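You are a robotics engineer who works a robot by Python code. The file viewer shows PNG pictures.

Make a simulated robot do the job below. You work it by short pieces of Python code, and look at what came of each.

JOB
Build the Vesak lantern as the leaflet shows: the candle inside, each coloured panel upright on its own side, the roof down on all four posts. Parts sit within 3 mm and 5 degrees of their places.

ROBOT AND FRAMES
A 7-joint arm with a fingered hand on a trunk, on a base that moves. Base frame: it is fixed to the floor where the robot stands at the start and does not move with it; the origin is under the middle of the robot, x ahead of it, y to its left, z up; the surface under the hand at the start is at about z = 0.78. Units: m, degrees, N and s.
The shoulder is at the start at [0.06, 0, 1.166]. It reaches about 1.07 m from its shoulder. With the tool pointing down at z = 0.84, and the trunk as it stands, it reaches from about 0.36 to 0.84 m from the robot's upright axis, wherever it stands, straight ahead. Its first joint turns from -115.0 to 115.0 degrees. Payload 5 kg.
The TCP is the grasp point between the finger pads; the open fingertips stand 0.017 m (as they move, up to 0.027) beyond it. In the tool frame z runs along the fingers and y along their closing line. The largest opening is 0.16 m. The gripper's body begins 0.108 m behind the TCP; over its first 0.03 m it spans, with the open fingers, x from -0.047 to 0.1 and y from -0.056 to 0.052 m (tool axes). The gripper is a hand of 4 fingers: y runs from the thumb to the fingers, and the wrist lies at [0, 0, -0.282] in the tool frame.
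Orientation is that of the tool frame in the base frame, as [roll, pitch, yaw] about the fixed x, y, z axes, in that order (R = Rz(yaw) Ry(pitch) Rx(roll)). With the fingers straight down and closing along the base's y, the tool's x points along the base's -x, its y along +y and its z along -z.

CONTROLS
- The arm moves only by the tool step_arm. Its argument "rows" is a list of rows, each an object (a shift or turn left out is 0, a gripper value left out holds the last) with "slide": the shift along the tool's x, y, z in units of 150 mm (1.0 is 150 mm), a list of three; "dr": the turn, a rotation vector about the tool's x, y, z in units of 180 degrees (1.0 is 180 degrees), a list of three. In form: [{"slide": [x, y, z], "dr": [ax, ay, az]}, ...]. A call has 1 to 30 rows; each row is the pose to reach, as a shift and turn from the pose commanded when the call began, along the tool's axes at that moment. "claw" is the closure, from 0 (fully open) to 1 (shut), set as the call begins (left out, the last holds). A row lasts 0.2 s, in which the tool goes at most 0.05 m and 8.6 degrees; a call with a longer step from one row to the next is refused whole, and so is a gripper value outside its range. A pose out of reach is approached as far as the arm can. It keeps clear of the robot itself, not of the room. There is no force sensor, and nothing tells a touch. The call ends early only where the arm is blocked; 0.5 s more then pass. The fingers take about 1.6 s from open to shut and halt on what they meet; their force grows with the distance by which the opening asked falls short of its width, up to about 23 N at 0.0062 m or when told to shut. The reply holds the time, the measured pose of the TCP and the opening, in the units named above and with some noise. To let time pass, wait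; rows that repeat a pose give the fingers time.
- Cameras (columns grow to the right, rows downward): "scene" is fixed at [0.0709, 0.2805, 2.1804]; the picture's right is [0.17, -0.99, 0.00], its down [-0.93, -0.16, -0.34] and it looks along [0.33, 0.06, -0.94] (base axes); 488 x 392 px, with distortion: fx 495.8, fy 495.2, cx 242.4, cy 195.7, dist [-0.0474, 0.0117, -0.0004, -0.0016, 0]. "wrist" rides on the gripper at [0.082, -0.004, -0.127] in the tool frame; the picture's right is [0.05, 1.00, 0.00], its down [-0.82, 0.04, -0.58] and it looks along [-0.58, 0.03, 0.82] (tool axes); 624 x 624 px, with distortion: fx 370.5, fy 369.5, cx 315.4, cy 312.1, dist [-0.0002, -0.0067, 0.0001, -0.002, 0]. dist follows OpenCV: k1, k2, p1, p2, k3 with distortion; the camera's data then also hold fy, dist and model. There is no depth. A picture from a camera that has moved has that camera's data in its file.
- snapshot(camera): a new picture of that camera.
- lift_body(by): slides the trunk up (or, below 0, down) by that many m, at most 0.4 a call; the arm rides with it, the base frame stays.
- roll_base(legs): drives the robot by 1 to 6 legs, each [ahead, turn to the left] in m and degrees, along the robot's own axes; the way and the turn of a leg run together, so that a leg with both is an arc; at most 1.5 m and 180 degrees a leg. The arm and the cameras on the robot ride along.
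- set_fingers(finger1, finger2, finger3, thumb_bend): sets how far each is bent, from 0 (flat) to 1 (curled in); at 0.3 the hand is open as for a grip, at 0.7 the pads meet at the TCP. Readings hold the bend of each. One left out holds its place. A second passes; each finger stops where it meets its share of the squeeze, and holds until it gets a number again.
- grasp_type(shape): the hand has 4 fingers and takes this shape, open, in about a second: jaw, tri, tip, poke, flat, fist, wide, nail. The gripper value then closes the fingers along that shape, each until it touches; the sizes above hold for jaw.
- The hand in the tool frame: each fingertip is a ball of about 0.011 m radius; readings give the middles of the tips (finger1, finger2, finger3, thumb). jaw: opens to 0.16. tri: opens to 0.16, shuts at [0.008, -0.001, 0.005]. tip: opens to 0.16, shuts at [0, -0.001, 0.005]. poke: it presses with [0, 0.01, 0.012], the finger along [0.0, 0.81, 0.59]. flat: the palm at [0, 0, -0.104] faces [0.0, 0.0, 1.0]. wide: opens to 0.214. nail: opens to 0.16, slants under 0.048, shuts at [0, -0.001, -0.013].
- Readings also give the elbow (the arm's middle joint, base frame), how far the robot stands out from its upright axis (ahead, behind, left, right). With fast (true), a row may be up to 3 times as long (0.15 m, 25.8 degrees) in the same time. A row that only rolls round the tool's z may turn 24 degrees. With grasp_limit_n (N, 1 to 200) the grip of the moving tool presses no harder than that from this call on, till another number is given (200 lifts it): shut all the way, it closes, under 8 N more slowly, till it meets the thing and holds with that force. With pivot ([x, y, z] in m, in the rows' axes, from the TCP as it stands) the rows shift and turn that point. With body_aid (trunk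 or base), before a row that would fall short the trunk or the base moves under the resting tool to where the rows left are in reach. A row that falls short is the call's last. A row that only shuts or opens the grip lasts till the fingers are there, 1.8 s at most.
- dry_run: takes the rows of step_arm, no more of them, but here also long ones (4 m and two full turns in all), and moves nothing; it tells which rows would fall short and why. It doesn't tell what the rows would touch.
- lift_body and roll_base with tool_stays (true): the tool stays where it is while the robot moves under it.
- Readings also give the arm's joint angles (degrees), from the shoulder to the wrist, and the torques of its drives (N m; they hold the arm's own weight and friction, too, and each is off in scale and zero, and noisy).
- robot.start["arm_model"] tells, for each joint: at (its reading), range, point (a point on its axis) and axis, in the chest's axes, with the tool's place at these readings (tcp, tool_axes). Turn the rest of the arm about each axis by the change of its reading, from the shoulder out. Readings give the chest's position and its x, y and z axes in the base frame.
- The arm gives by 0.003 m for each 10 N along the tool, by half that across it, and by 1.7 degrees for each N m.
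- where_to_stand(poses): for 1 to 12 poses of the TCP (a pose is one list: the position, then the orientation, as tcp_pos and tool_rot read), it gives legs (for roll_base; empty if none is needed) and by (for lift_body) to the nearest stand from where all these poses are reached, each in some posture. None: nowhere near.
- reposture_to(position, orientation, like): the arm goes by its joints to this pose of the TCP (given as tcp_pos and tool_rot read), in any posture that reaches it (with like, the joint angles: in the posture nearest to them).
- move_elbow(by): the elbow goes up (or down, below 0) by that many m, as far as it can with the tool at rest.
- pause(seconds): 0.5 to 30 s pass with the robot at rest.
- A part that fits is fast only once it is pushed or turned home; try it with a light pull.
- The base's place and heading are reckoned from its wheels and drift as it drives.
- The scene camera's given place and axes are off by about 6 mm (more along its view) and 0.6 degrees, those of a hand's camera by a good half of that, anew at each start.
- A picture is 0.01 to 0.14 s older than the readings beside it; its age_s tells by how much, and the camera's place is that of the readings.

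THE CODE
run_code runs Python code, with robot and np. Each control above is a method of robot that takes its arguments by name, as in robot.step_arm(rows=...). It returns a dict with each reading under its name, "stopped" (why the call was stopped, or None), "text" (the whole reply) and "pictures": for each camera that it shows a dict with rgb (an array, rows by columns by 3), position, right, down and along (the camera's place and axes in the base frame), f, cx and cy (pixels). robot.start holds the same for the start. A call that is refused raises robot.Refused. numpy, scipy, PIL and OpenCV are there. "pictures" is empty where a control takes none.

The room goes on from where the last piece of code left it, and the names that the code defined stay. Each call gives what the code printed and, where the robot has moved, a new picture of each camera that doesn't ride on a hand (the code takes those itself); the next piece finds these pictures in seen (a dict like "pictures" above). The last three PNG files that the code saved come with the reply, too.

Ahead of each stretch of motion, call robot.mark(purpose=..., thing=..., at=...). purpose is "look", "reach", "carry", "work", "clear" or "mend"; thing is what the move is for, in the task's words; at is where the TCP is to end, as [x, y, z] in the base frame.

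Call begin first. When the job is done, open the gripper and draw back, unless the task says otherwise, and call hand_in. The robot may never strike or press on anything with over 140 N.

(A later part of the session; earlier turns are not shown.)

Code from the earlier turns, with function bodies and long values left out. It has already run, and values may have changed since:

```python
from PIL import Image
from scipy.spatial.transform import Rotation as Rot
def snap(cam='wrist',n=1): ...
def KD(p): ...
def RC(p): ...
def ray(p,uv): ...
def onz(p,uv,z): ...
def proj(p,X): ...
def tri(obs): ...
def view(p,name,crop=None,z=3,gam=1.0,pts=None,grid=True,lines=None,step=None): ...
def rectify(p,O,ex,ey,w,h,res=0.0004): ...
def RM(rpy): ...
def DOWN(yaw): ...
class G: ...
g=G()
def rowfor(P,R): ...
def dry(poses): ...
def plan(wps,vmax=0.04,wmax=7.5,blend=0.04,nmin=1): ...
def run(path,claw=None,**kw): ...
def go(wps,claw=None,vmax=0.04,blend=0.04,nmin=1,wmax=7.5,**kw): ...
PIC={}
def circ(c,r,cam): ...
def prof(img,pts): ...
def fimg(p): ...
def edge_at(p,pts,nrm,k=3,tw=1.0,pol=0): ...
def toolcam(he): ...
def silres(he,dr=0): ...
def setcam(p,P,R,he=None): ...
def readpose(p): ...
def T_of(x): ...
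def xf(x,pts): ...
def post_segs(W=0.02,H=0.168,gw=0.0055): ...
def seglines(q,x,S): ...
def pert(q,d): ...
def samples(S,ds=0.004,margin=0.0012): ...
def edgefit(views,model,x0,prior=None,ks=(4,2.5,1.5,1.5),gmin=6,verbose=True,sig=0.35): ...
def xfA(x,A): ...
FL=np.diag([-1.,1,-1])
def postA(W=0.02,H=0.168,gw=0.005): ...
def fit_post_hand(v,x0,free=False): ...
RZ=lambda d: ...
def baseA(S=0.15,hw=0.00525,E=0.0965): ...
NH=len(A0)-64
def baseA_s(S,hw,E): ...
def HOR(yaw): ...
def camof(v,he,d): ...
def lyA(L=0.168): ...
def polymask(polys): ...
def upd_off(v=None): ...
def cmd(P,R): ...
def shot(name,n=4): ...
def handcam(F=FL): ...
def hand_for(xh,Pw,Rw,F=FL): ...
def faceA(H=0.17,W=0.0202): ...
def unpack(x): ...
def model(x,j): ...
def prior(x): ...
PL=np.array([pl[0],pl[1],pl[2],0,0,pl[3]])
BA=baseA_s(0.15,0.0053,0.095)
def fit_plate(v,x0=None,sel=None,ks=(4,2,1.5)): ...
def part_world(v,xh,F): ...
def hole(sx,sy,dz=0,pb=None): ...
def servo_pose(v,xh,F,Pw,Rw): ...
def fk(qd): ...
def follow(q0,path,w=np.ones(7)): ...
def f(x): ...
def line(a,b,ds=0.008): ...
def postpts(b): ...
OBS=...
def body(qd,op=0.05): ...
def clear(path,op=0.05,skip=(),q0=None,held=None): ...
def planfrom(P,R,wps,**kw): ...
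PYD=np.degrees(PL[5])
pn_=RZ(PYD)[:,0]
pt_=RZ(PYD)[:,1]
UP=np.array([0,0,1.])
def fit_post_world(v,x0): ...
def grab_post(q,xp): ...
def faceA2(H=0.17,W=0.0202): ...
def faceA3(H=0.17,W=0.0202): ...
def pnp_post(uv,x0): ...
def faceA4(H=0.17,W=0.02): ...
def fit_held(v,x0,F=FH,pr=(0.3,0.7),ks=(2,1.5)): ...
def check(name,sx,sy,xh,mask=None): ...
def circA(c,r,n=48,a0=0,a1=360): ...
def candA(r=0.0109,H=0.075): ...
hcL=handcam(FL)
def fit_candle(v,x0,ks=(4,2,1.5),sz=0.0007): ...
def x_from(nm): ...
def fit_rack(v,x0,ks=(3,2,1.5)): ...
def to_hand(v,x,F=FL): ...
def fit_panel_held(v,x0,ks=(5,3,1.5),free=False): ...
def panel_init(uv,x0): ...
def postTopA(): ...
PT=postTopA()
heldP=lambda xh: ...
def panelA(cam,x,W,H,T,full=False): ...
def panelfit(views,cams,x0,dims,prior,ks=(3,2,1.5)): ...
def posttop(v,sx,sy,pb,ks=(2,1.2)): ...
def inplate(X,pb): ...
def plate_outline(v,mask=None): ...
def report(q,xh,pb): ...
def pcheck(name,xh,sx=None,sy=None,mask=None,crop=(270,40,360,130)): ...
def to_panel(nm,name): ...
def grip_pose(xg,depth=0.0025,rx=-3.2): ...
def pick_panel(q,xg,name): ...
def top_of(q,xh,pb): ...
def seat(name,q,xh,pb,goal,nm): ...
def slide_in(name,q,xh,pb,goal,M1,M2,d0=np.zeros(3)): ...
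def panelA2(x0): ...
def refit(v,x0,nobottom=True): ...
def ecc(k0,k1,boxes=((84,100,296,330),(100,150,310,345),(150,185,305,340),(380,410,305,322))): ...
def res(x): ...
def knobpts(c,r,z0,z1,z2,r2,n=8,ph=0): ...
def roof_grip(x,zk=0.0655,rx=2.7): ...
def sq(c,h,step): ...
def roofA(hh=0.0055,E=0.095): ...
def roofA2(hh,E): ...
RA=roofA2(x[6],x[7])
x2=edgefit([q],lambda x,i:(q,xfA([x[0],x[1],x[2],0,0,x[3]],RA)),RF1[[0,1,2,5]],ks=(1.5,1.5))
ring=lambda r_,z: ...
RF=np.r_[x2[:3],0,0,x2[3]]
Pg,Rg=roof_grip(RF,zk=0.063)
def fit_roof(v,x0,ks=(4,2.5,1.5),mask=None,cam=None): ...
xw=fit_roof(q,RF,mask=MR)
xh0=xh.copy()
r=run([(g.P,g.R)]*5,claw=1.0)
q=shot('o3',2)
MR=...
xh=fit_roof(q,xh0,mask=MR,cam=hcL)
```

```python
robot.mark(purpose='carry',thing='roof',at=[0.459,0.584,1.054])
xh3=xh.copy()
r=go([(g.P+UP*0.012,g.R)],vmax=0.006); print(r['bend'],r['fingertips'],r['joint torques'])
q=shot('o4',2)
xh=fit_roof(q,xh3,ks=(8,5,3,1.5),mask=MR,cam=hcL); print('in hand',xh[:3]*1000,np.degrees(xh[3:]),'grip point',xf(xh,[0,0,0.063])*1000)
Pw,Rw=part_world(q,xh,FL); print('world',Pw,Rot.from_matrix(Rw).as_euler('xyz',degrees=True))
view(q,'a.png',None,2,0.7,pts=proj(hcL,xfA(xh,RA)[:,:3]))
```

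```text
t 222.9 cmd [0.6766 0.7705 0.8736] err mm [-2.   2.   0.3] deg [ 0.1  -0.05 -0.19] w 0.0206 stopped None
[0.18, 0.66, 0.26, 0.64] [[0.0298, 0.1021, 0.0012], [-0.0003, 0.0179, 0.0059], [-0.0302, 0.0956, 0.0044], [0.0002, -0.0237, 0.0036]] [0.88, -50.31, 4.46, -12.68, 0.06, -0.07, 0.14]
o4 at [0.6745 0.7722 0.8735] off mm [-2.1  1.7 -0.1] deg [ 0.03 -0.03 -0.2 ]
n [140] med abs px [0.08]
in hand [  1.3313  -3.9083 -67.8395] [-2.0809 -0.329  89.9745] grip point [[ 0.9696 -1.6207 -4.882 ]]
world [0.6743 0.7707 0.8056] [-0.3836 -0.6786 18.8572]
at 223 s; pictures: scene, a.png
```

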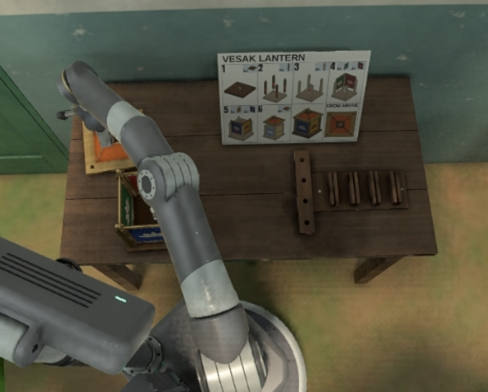

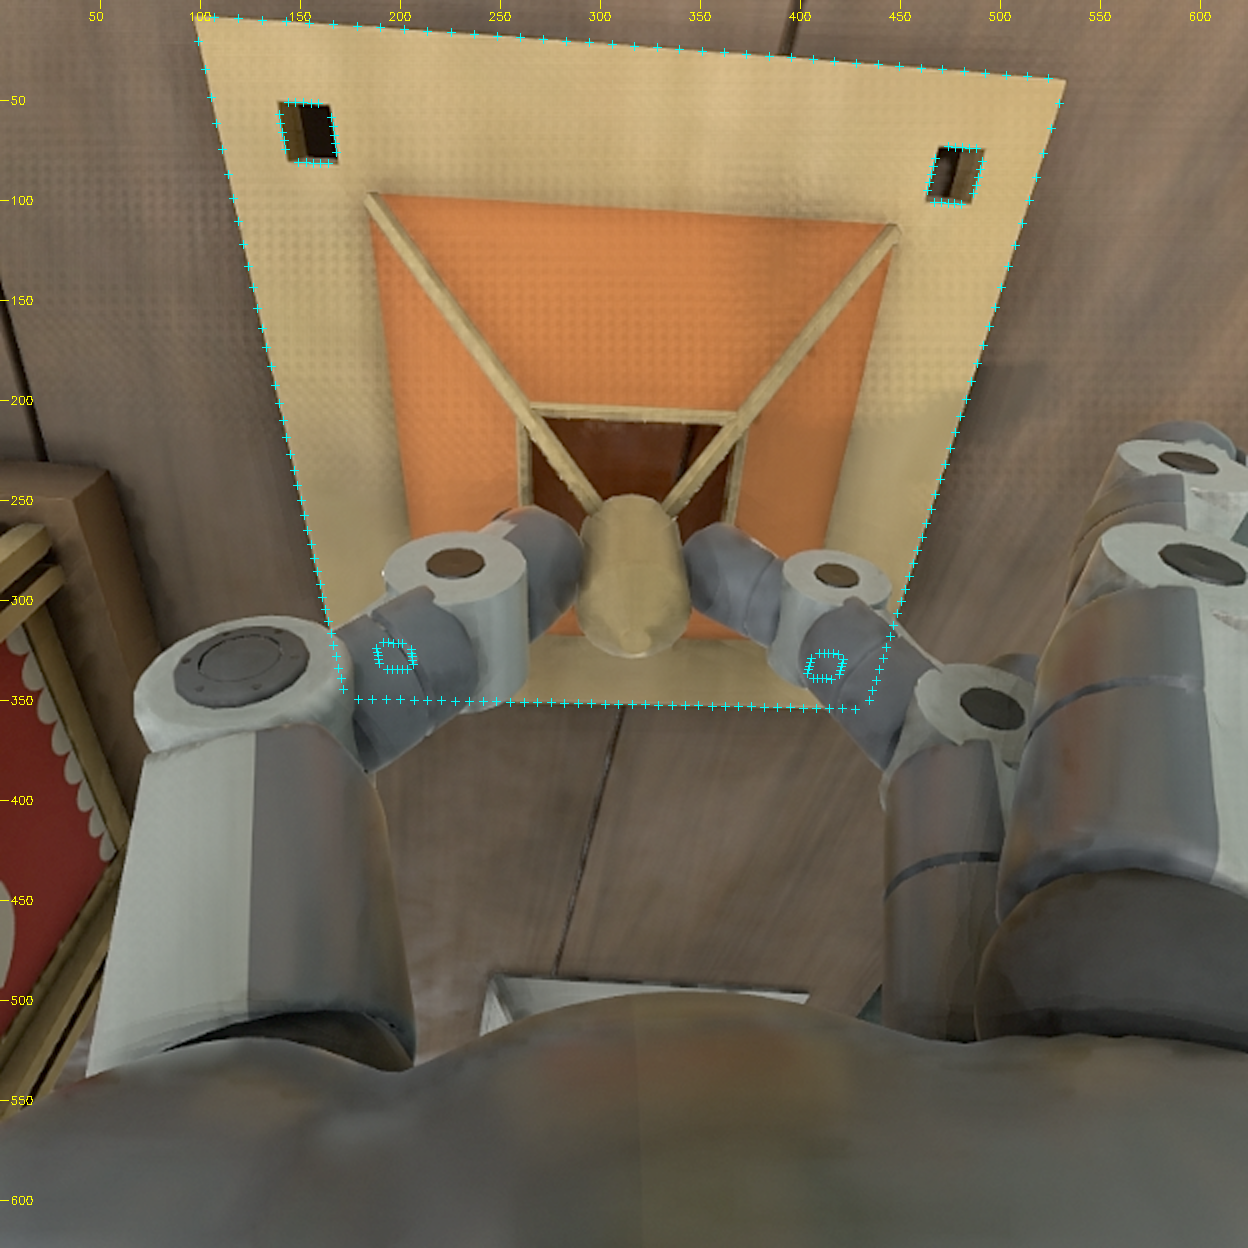

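```python
v=PIC['o1']
for k,xr_ in (('o1',RF),('o2b',xw)):
    v=PIC[k]; A=BA[NH:]; uv=proj(v,xfA(PL,A)[:,:3])
    lim=235 if k=='o1' else 320
    v['mask']=lambda uv:(uv[:,0]>3)&(uv[:,0]<100)&(uv[:,1]<lim)&(uv[:,1]>150)
    x=edgefit([v],lambda x,i:(v,xfA([x[0],x[1],0.802,0,0,PL[5]],sq((0,0),0.095,0.002))),PL[:2],ks=(4,2,1.5),gmin=3); del v['mask']
    print(k,(x-PL[:2])*1000,'roof rel to early fit',(xr_[:2]-[0.6752,0.7719])*1000)
view(PIC['o1'],'a.png',(0,180,120,300),8,0.7,pts=proj(PIC['o1'],xfA(PL,sq((0,0),0.095,0.004))[:,:3]))
PLn=PL.copy(); PLn[:2]=[0.4588,0.5842]
g.off=np.array([-0.001,0.0015,-0.001]); g.offR=Rot.from_rotvec(np.radians([0.03,0.15,0.0])).as_matrix()
tgt=cmd(*hand_for(xh,np.r_[PLn[:2],1.013],RZ(PYD)))
wps=[(g.P*[1,1,0]+UP*1.108,g.R),(tgt[0]*[1,1,0]+UP*1.106,tgt[1]),tgt]
path=plan(wps,vmax=0.028,blend=0.04,wmax=4)
heldR=[FL@p for p in xf(xh,sq((0,0),0.095,0.008)[:,:3]-[0,0,0.014])]+[FL@p for p in xf(xh,sq((0,0),0.075,0.008)[:,:3]-[0,0,0.014])]
OBS.pop('roof',None); clear(path[:-3],op=0.024,held=heldR); print(dry(path)); print([p[0].round(3).tolist() for p in path])
```

```text
n [25] med abs px [0.18]
o1 [0.4388 0.7563] roof rel to early fit [0.1636 0.1487]
n [26] med abs px [0.11]
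o2b [-0.1322  0.7078] roof rel to early fit [-0.8438 -0.6078]
19 rows; {'FL': (0.033, 'held', 18), 'NL': (0.033, 'held', 18), 'NR': (0.033, 'held', 18), 'FR': (0.034, 'held', 18), 'greenL': (0.05, 'held', 18), 'redL': (0.051, 'held', 18), 'yellowL': (0.05, 'held', 17), 'blueL': (0.05, 'held', 18), 'table': (0.013, 'held', 0), 'axis': (0.411, 18)}
  end q [-30.  20.  51. 104. -39.  74.  18.] elbow [0.236 0.315 1.523] limit margin [ 47.  38.  96.  30.  99.  56. 154.]
every row is in reach
fingertips at the last pose, as now bent (base frame): [[0.553, 0.639, 1.085], [0.478, 0.59, 1.077], [0.561, 0.579, 1.081], [0.437, 0.58, 1.077]]
[[0.677, 0.77, 0.88], [0.677, 0.77, 0.901], [0.677, 0.77, 0.928], [0.677, 0.77, 0.955], [0.677, 0.77, 0.982], [0.677, 0.77, 1.01], [0.677, 0.77, 1.037], [0.677, 0.77, 1.064], [0.674, 0.768, 1.088], [0.665, 0.76, 1.102], [0.648, 0.746, 1.108], [0.628, 0.728, 1.108], [0.607, 0.71, 1.107], [0.587, 0.693, 1.107], [0.566, 0.675, 1.107], [0.546, 0.657, 1.107], [0.525, 0.639, 1.107], [0.504, 0.622, 1.106], [0.484, 0.604, 1.106], [0.465, 0.587, 1.104], [0.461, 0.584, 1.089], [0.461, 0.584, 1.082]]
at 223 s; pictures: scene, a.png
```

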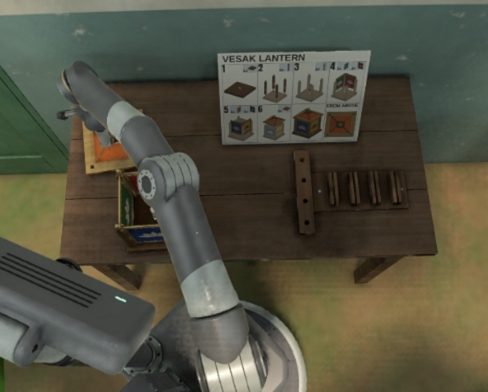

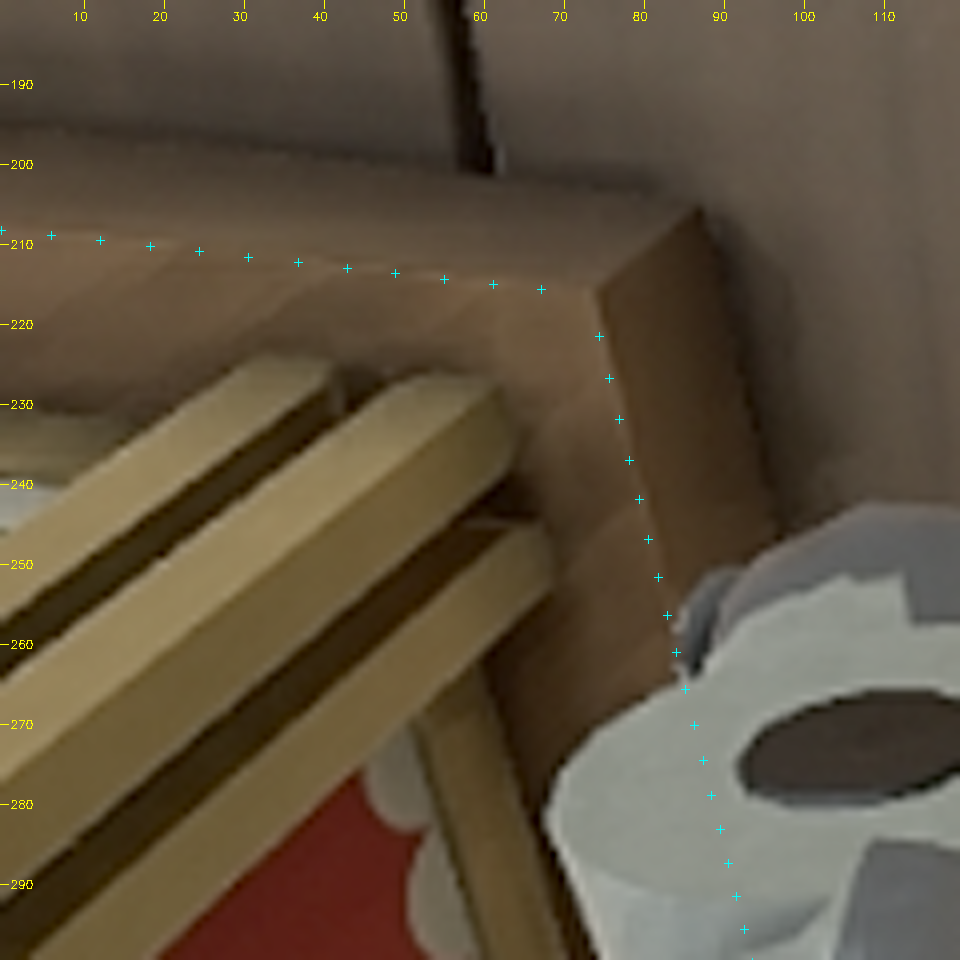

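```python
PLn[:2]=[0.4589,0.5847]
tgt=cmd(*hand_for(xh,np.r_[PLn[:2],1.015],RZ(PYD)))
u=(g.P-tgt[0])*[1,1,0]; u/=np.linalg.norm(u)
wps=[(g.P*[1,1,0]+UP*1.108,g.R),(tgt[0]*[1,1,0]+u*0.03+UP*1.104,tgt[1]),tgt]
path=plan(wps,vmax=0.027,blend=0.04,wmax=4); clear(path,op=0.024,held=heldR)
xh4=xh.copy()
r=run(path); print(r['bend'],r['fingertips'],r['joint torques'])
q=shot('o5',3)
xh=fit_roof(q,xh4,ks=(8,5,3,1.5),mask=MR,cam=hcL); print('in hand',xh[:3]*1000,np.degrees(xh[3:]),'grip point',xf(xh,[0,0,0.063])*1000)
def rrep(q,xh):
    Pw,Rw=part_world(q,xh,FL); print('world',Pw,Rot.from_matrix(Rw).as_euler('xyz',degrees=True).round(2))
    for sx,sy in((-1,1),(1,1),(-1,-1),(1,-1)): print('  hole underside',sx,sy,inplate(Pw+Rw@[sx*0.075,sy*0.075,-0.014],PLn))
    return Pw,Rw
rrep(q,xh)
view(q,'a.png',None,2,0.7,pts=proj(hcL,xfA(xh,RA)[:,:3]))
view(q,'b.png',(125,35,185,95),14,0.55); view(q,'c.png',(450,58,510,118),14,0.55)
```

```text
22 rows; {'FL': (0.012, 'held', 21), 'NL': (0.012, 'held', 21), 'NR': (0.012, 'held', 21), 'FR': (0.012, 'held', 21), 'greenL': (0.028, 'held', 21), 'redL': (0.028, 'held', 21), 'yellowL': (0.028, 'held', 21), 'blueL': (0.028, 'held', 21), 'table': (0.013, 'held', 0), 'axis': (0.382, 21)}
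  end q [-27.  16.  53. 111. -35.  68.  19.] elbow [0.216 0.31  1.531] limit margin [ 47.  34.  94.  29.  99.  56. 153.]
t 227.7 cmd [0.4611 0.5845 1.0839] err mm [-0.2  1.3 -1.9] deg [-0.04  0.32  0.12] w 0.0199 stopped None
[0.18, 0.66, 0.27, 0.64] [[0.0295, 0.1029, 0.0027], [-0.0002, 0.0191, 0.0063], [-0.0298, 0.0942, 0.0037], [-0.0002, -0.0227, 0.0031]] [1.51, -22.11, 3.08, -13.09, 0.33, -0.08, 0.17]
o5 at [0.4615 0.5853 1.0817] off mm [ 0.4  0.8 -2.2] deg [-0.01  0.29  0.13]
n [136] med abs px [0.12]
in hand [  1.5502  -6.0778 -67.8975] [-4.3637 -0.362  89.6936] grip point [[ 1.1525 -1.2843 -5.0814]]
world [0.4581 0.5832 1.0136] [-0.05  2.42 13.6 ]
  hole underside -1 1 [-76.5  74.  200.7]
  hole underside 1 1 [ 73.4  73.6 194.4]
  hole underside -1 -1 [-76.8 -76.  200.9]
  hole underside 1 -1 [ 73.  -76.4 194.5]
at 228 s; pictures: scene, a.png, b.png, c.png
```

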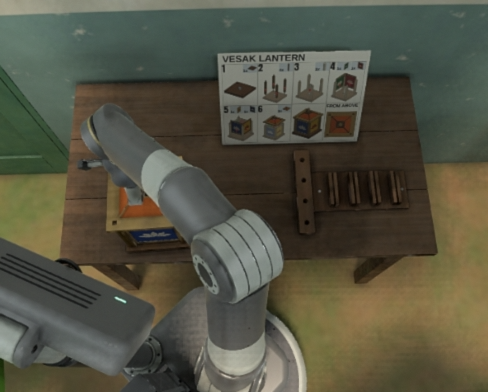

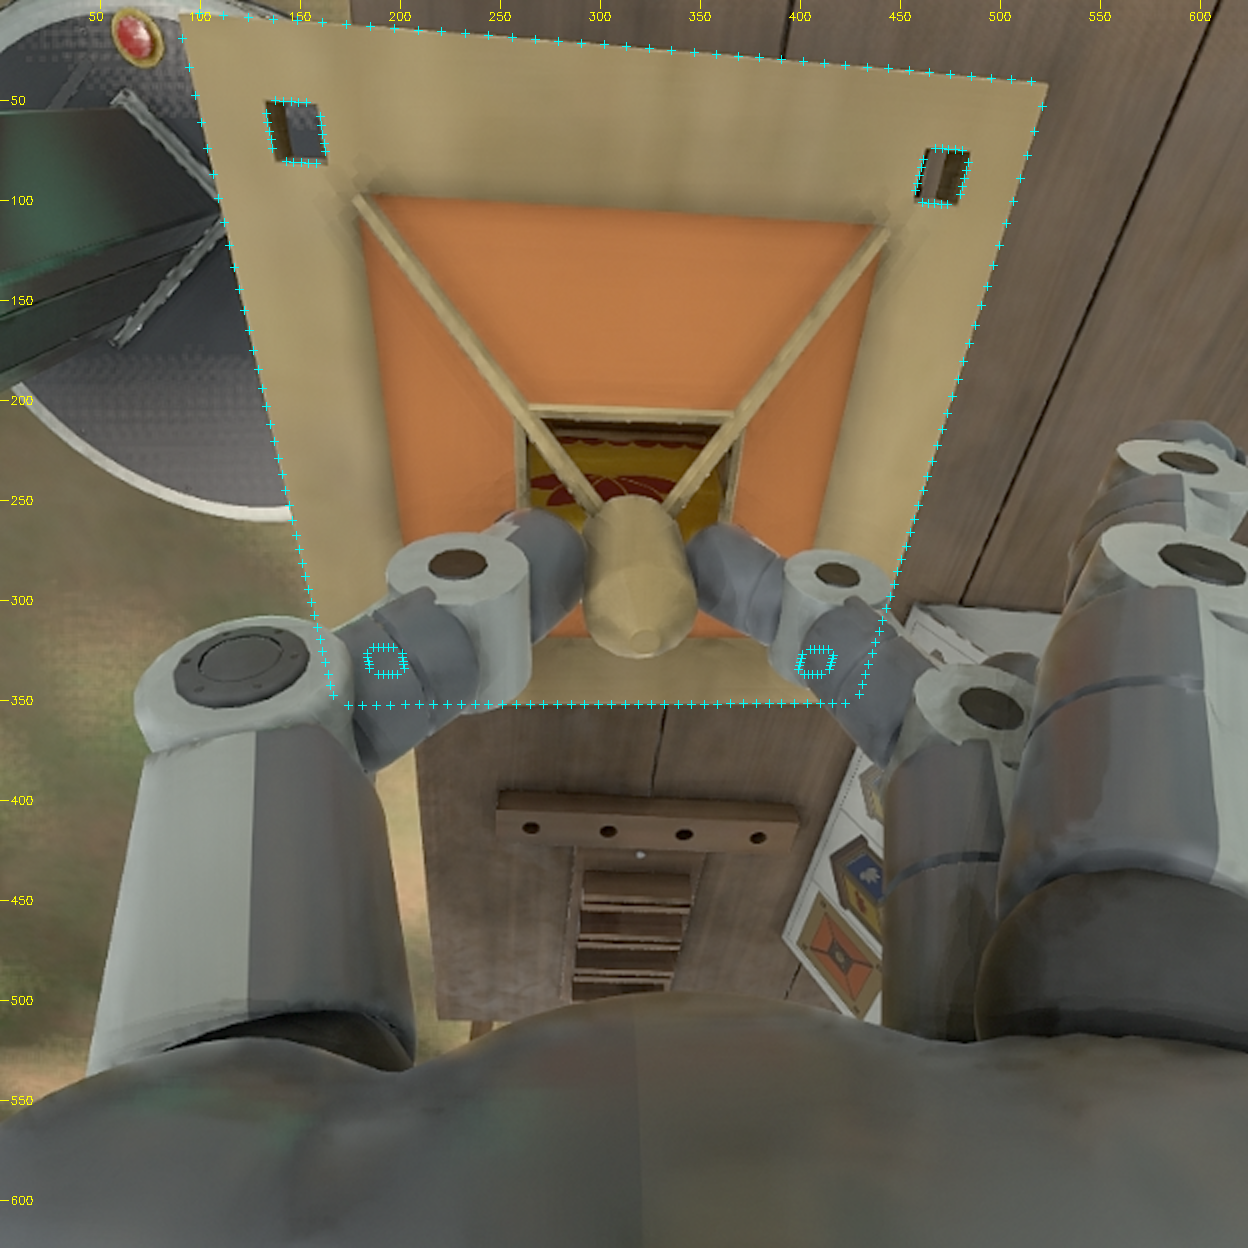

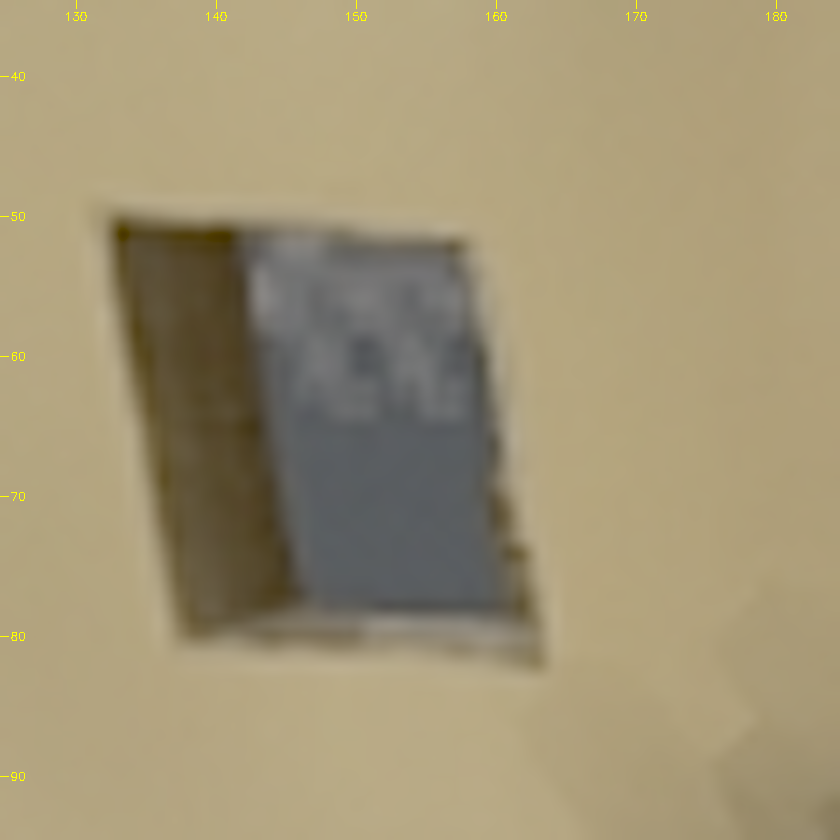

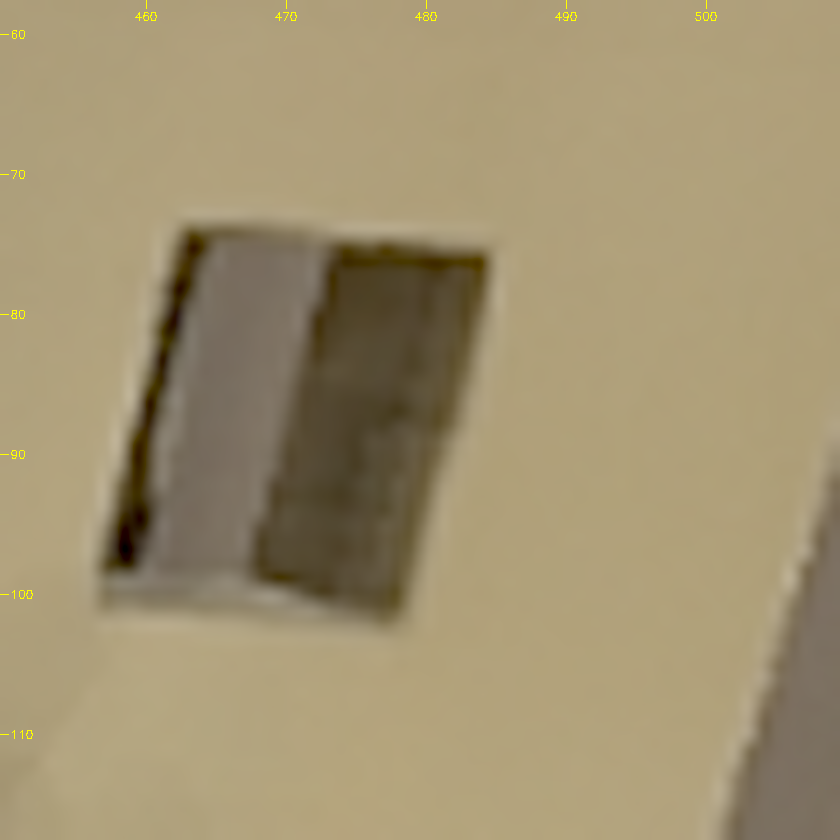

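```python
xh5=xh.copy()
q=shot('o5b',3)
xh=fit_roof(q,xh5,ks=(3,1.5),mask=MR,cam=hcL); print('in hand',xh[:3]*1000,np.degrees(xh[3:]),'grip point',xf(xh,[0,0,0.063])*1000)
def pinlines(q,sx,sy,pl=None):
    pl=PLn if pl is None else pl; L=[]; c=hole(sx,sy,0,pl); Rz=RZ(np.degrees(pl[5]))
    for h,z in ((0.0025,0.189),(0.005,0.182),(0.010,0.170)):
        p=proj(q,[c+Rz@[a*h,b*h,z] for a,b in((-1,-1),(1,-1),(1,1),(-1,1))]); L+=[(p[i],p[(i+1)%4]) for i in range(4)]
    return L
print(PT[:,2].max(),sorted(set(np.round(PT[:,2],4)))[-6:], sorted(set(np.round(np.abs(PT[:,:2]).max(1),4))))
view(q,'b.png',(125,35,205,105),12,0.5,lines=pinlines(q,-1,1)); view(q,'c.png',(420,58,500,128),12,0.5,lines=pinlines(q,1,1))
```

```text
o5b at [0.4615 0.5853 1.0817] off mm [ 0.4  0.8 -2.2] deg [-0.01  0.29  0.13]
n [136] med abs px [0.11]
in hand [  1.5499  -6.0785 -67.8989] [-4.3625 -0.3613 89.6939] grip point [[ 1.1531 -1.2863 -5.0826]]
0.17 [np.float64(0.17)] [np.float64(0.0057), np.float64(0.009), np.float64(0.01)]
at 228 s; pictures: b.png, c.png
```

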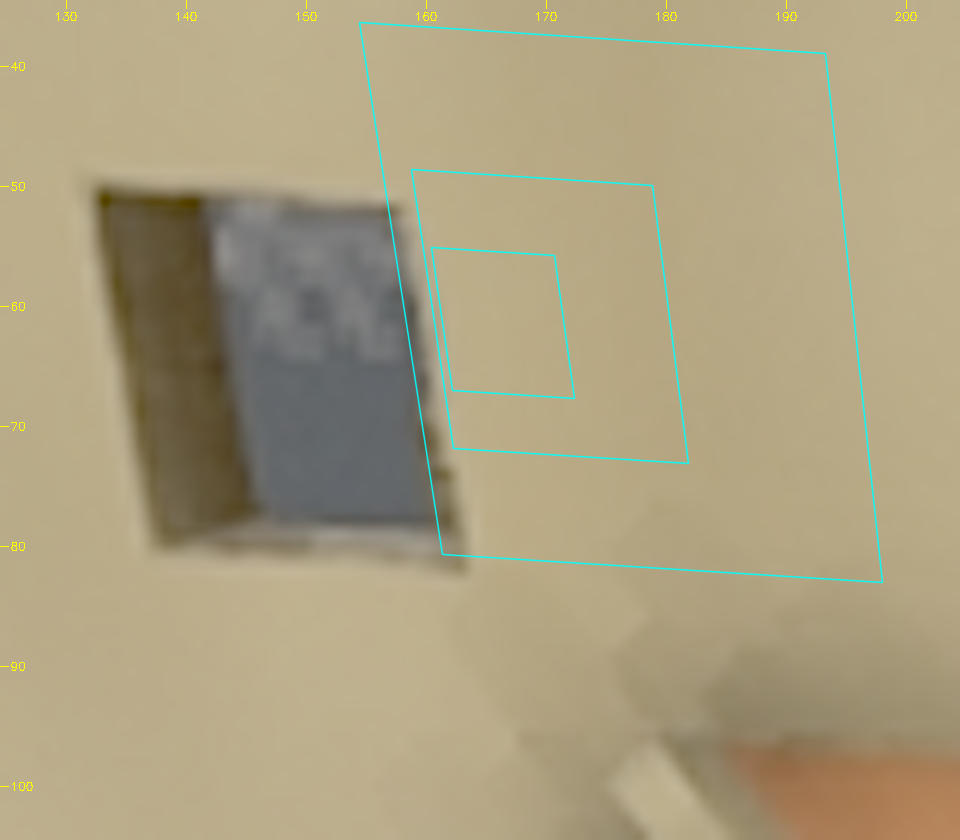

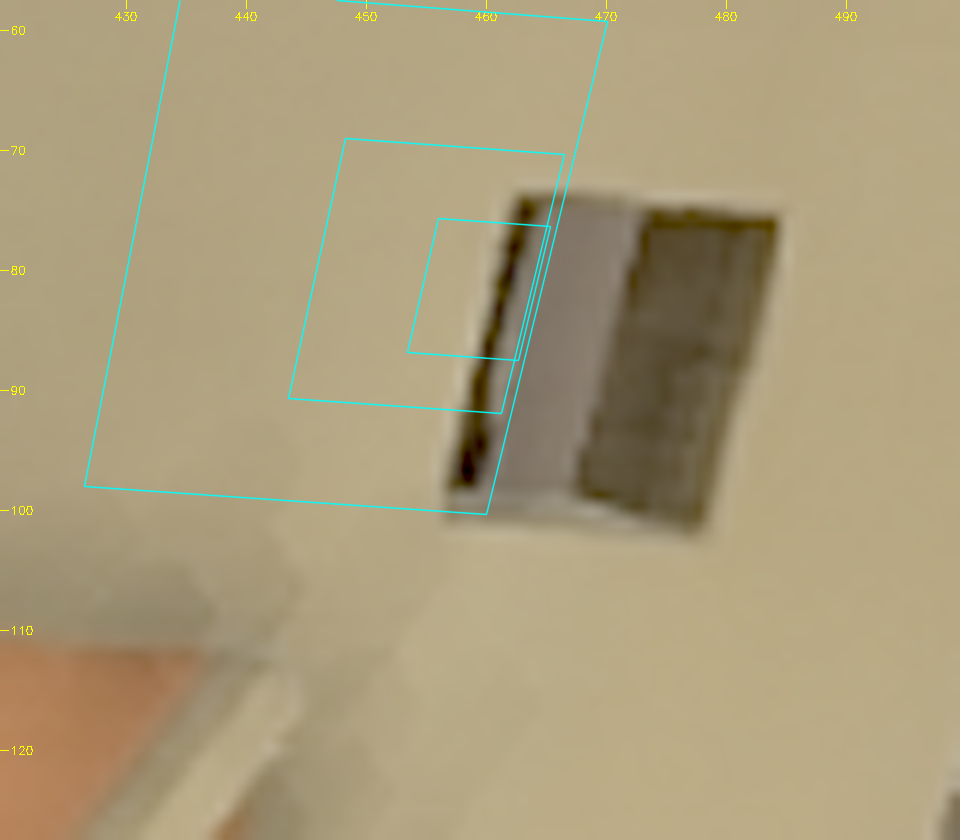

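```python
g.off=np.array([-0.0005,0.0011,0.0]); 
def rtgt(zu,xh): return cmd(*hand_for(xh,np.r_[PLn[:2],0.802+zu+0.014],RZ(PYD)))
w1=rtgt(0.195,xh); w2=rtgt(0.187,xh); print(w1[0]-g.P,w2[0]-g.P)
r=go([w1,w2],vmax=0.004,wmax=0.9,blend=0.002); print(r['bend'],r['joint torques'])
q=shot('o6',3); xh6=xh.copy()
xh=fit_roof(q,xh6,ks=(6,3,1.5),mask=MR,cam=hcL); print('in hand',xh[:3]*1000,np.degrees(xh[3:]),'grip point',xf(xh,[0,0,0.063])*1000)
rrep(q,xh)
def holes_view(q,nm='b.png'):
    view(q,'t1.png',(125,35,185,95),11,0.5); view(q,'t2.png',(440,58,500,118),11,0.5)
    view(q,'t3.png',(125,35,185,95),11,0.5,lines=pinlines(q,-1,1)); view(q,'t4.png',(440,58,500,118),11,0.5,lines=pinlines(q,1,1))
    I=[np.array(Image.open(f't{i}.png')) for i in (1,2,3,4)]
    import os
    for i in (1,2,3,4): os.remove(f't{i}.png')
    Image.fromarray(np.vstack([np.hstack(I[:2]),np.hstack(I[2:])])).save(nm)
holes_view(q)
```

```text
[-0.0011  0.0004 -0.0048] [-0.0011  0.0004 -0.0128]
t 229.4 cmd [0.46   0.5849 1.0712] err mm [0.  2.4 1.9] deg [ 0.18  0.09 -0.04] w 0.0199 stopped None
[0.18, 0.66, 0.27, 0.64] [1.61, -21.27, 3.84, -13.75, 0.27, -0.2, 0.18]
o6 at [0.4603 0.5864 1.0723] off mm [0.3 1.5 1.1] deg [ 0.18  0.09 -0.05]
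n [138] med abs px [0.1]
in hand [  1.1454  -6.3197 -67.8052] [-4.9095 -0.0502 89.6487] grip point [[ 1.0902 -0.9281 -5.0363]]
world [0.4596 0.5856 1.0042] [ 0.44  0.31 13.54]
  hole underside -1 1 [-73.9  76.1 189.1]
  hole underside 1 1 [ 76.1  75.6 188.3]
  hole underside -1 -1 [-74.5 -73.9 188. ]
  hole underside 1 -1 [ 75.5 -74.4 187.2]
at 229 s; pictures: scene, b.png
```

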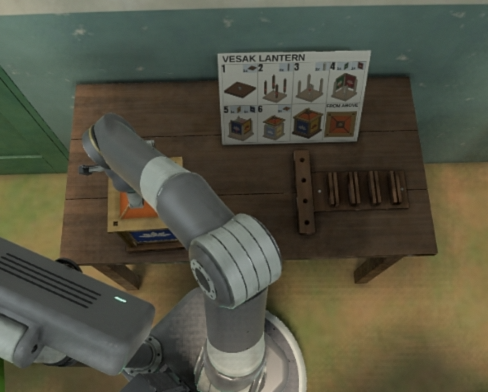

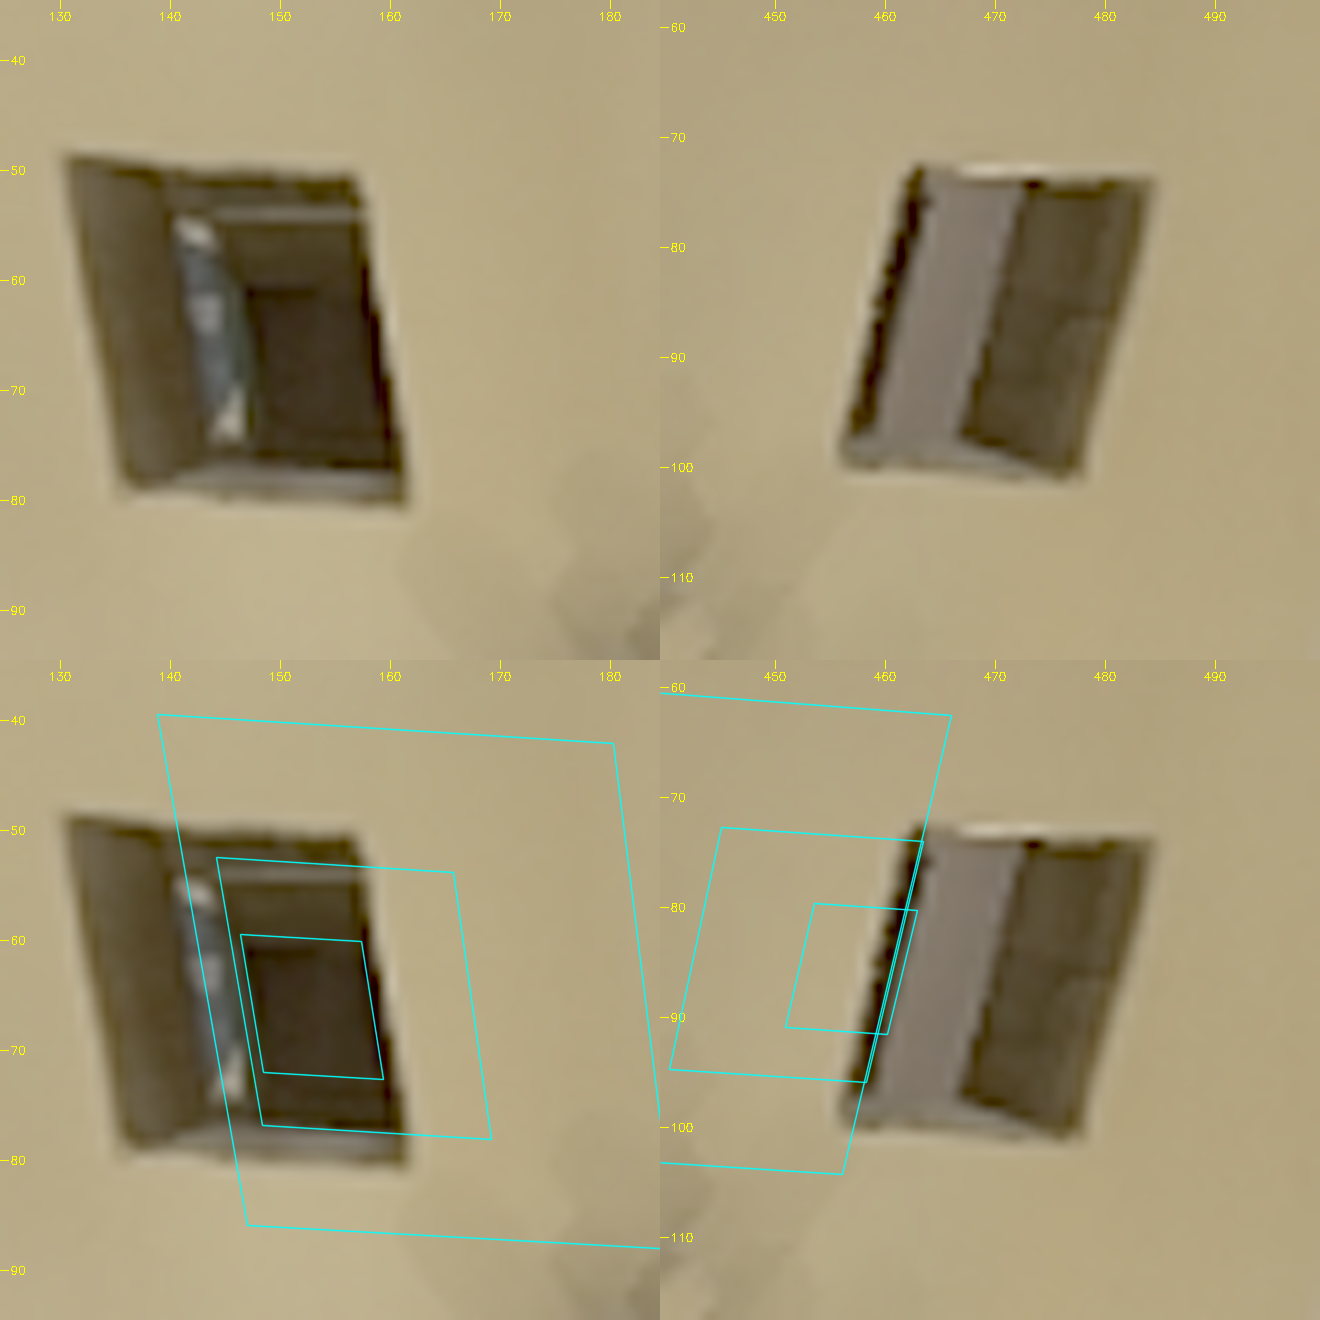

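```python
d0=-pn_*0.0008-pt_*0.0011
r=go([(g.P+d0-UP*0.003,g.R),(g.P+d0-UP*0.0200,g.R)],vmax=0.0035,blend=0.002); print(r['bend'],r['joint torques'])
q=shot('o7',3); xh7=xh.copy()
xh=fit_roof(q,xh7,ks=(6,3,1.5),mask=MR,cam=hcL); print('in hand',xh[:3]*1000,np.degrees(xh[3:]),'grip point',xf(xh,[0,0,0.063])*1000)
rrep(q,xh)
view(q,'a.png',None,2,0.7,pts=proj(hcL,xfA(xh,RA)[:,:3]))
holes_view(q)
```

```text
t 231.4 cmd [0.4595 0.5836 1.0512] err mm [-0.7  3.   2.3] deg [ 0.21 -0.01 -0.04] w 0.0201 stopped None
[0.18, 0.66, 0.27, 0.64] [0.95, -18.83, 2.47, -12.71, 0.15, -0.13, 0.21]
o7 at [0.4597 0.5853 1.0523] off mm [0.2 1.6 1.1] deg [ 0.2  -0.01 -0.05]
n [137] med abs px [0.14]
in hand [  1.6114  -5.9503 -67.2036] [-4.6148 -0.4282 89.6995] grip point [[ 1.141  -0.8816 -4.4096]]
world [0.4595 0.5842 0.9848] [ 0.06 -0.09 13.58]
  hole underside -1 1 [-74.2  74.6 168.8]
  hole underside 1 1 [ 75.8  74.1 169. ]
  hole underside -1 -1 [-74.7 -75.4 168.6]
  hole underside 1 -1 [ 75.3 -75.9 168.8]
at 231 s; pictures: scene, a.png, b.png
```

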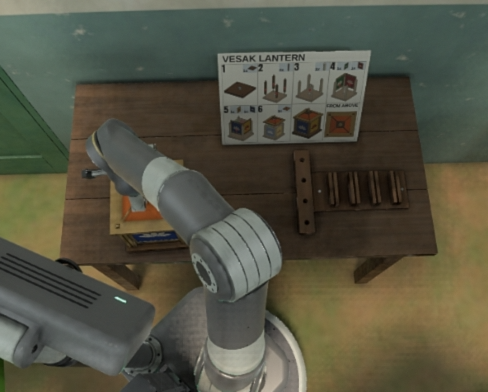

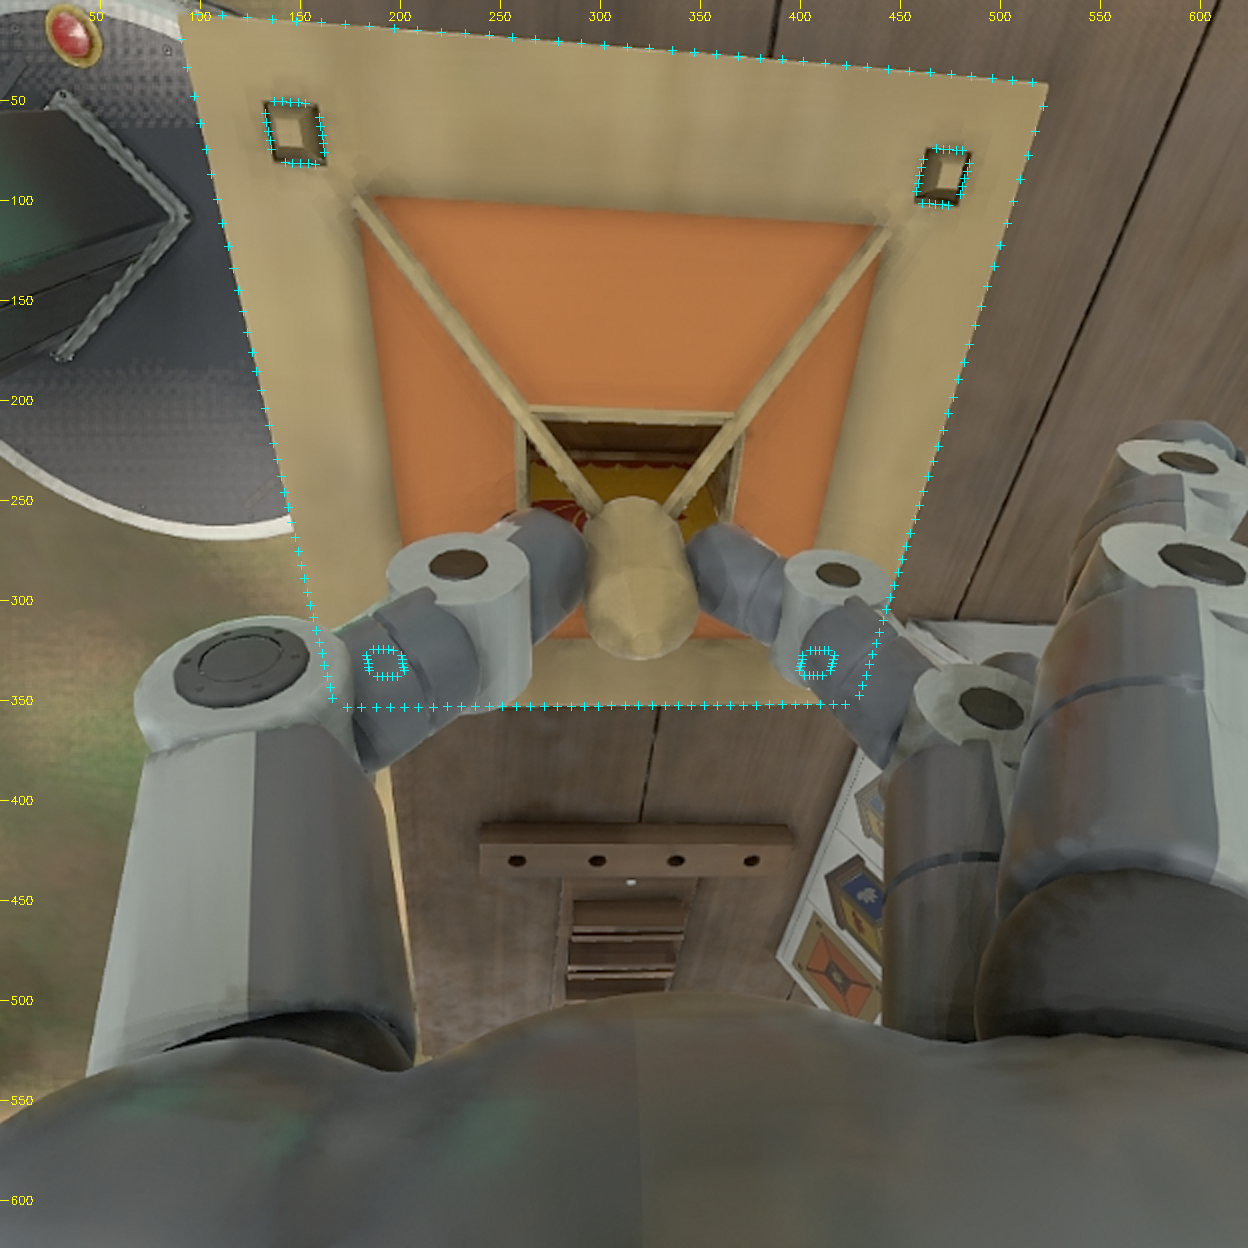

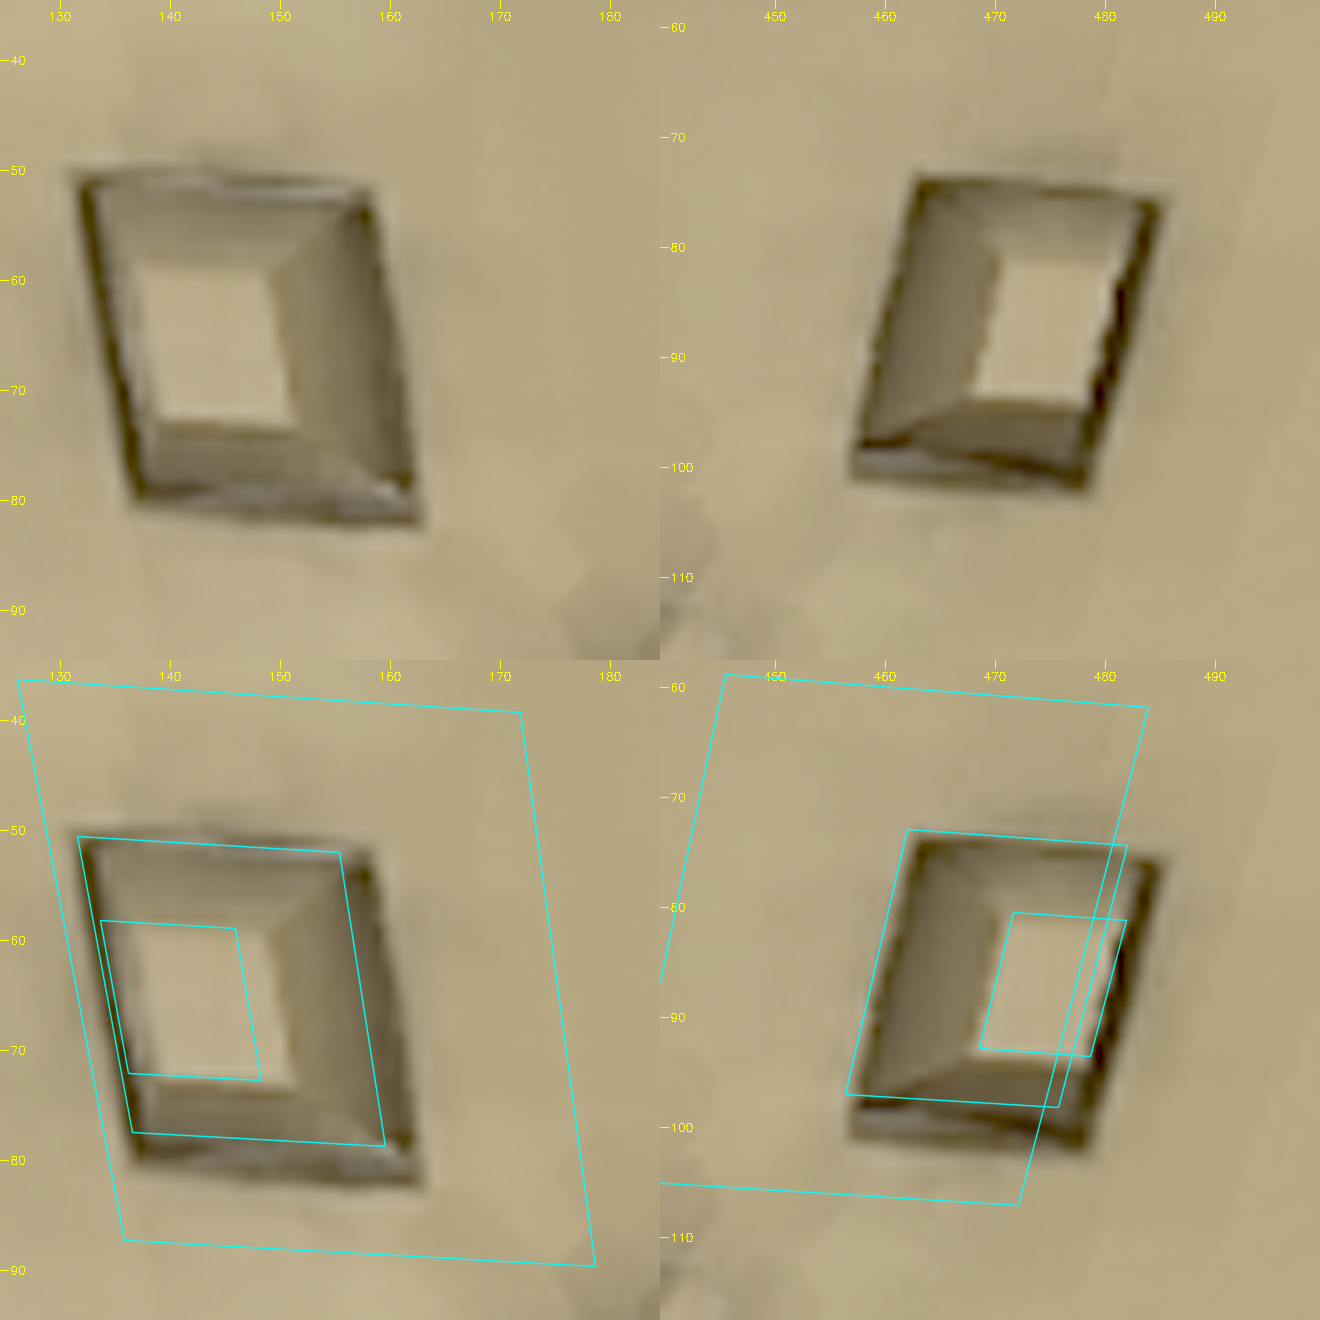

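```python
Pend=g.P+UP*0.13+pt_*0.10
robot.mark(purpose='clear',thing='roof',at=Pend.round(3).tolist())
print(dry([(g.P+UP*0.06,g.R),(Pend,g.R)]))
r=run([(g.P,g.R)]*2,claw=0.70); print(r['bend'],r['fingertips'])
assert r['gripper_width']>0.036
r=go([(g.P+UP*0.075,g.R),(Pend,g.R)],vmax=0.025,blend=0.03,claw=0.0); print(r['bend'])
q=shot('e1',4)
XN=np.r_[PLn[:2],0.986,0,0,PL[5]]
view(q,'a.png',None,2,0.7,pts=proj(q,xfA(XN,RA)[:,:3]))
S=snap('scene',6); view(S,'b.png',(85,135,215,265),8,0.8)
```

```text
every row is in reach
fingertips at the last pose, as now bent (base frame): [[0.528, 0.736, 1.188], [0.454, 0.687, 1.177], [0.534, 0.676, 1.185], [0.413, 0.677, 1.177]]
t 233.1 cmd [0.4595 0.5836 1.0512] err mm [-1.1  3.3  0.1] deg [ 0.21 -0.01 -0.04] w 0.046 stopped None
[0.02, 0.58, 0.02, 0.58] [[0.0298, 0.1238, -0.0152], [-0.0003, 0.0333, 0.0069], [-0.0292, 0.1241, -0.0141], [0.0, -0.0357, 0.004]]
t 235.6 cmd [0.4357 0.6808 1.1812] err mm [ 0.5  2.3 -0.5] deg [0.09 0.06 0.06] w 0.1601 stopped None
[0.02, 0.29, 0.02, 0.29]
e1 at [0.4364 0.6826 1.1808] off mm [ 0.7  1.9 -0.4] deg [ 0.1   0.03 -0.03]
at 236 s; pictures: scene, a.png, b.png
```

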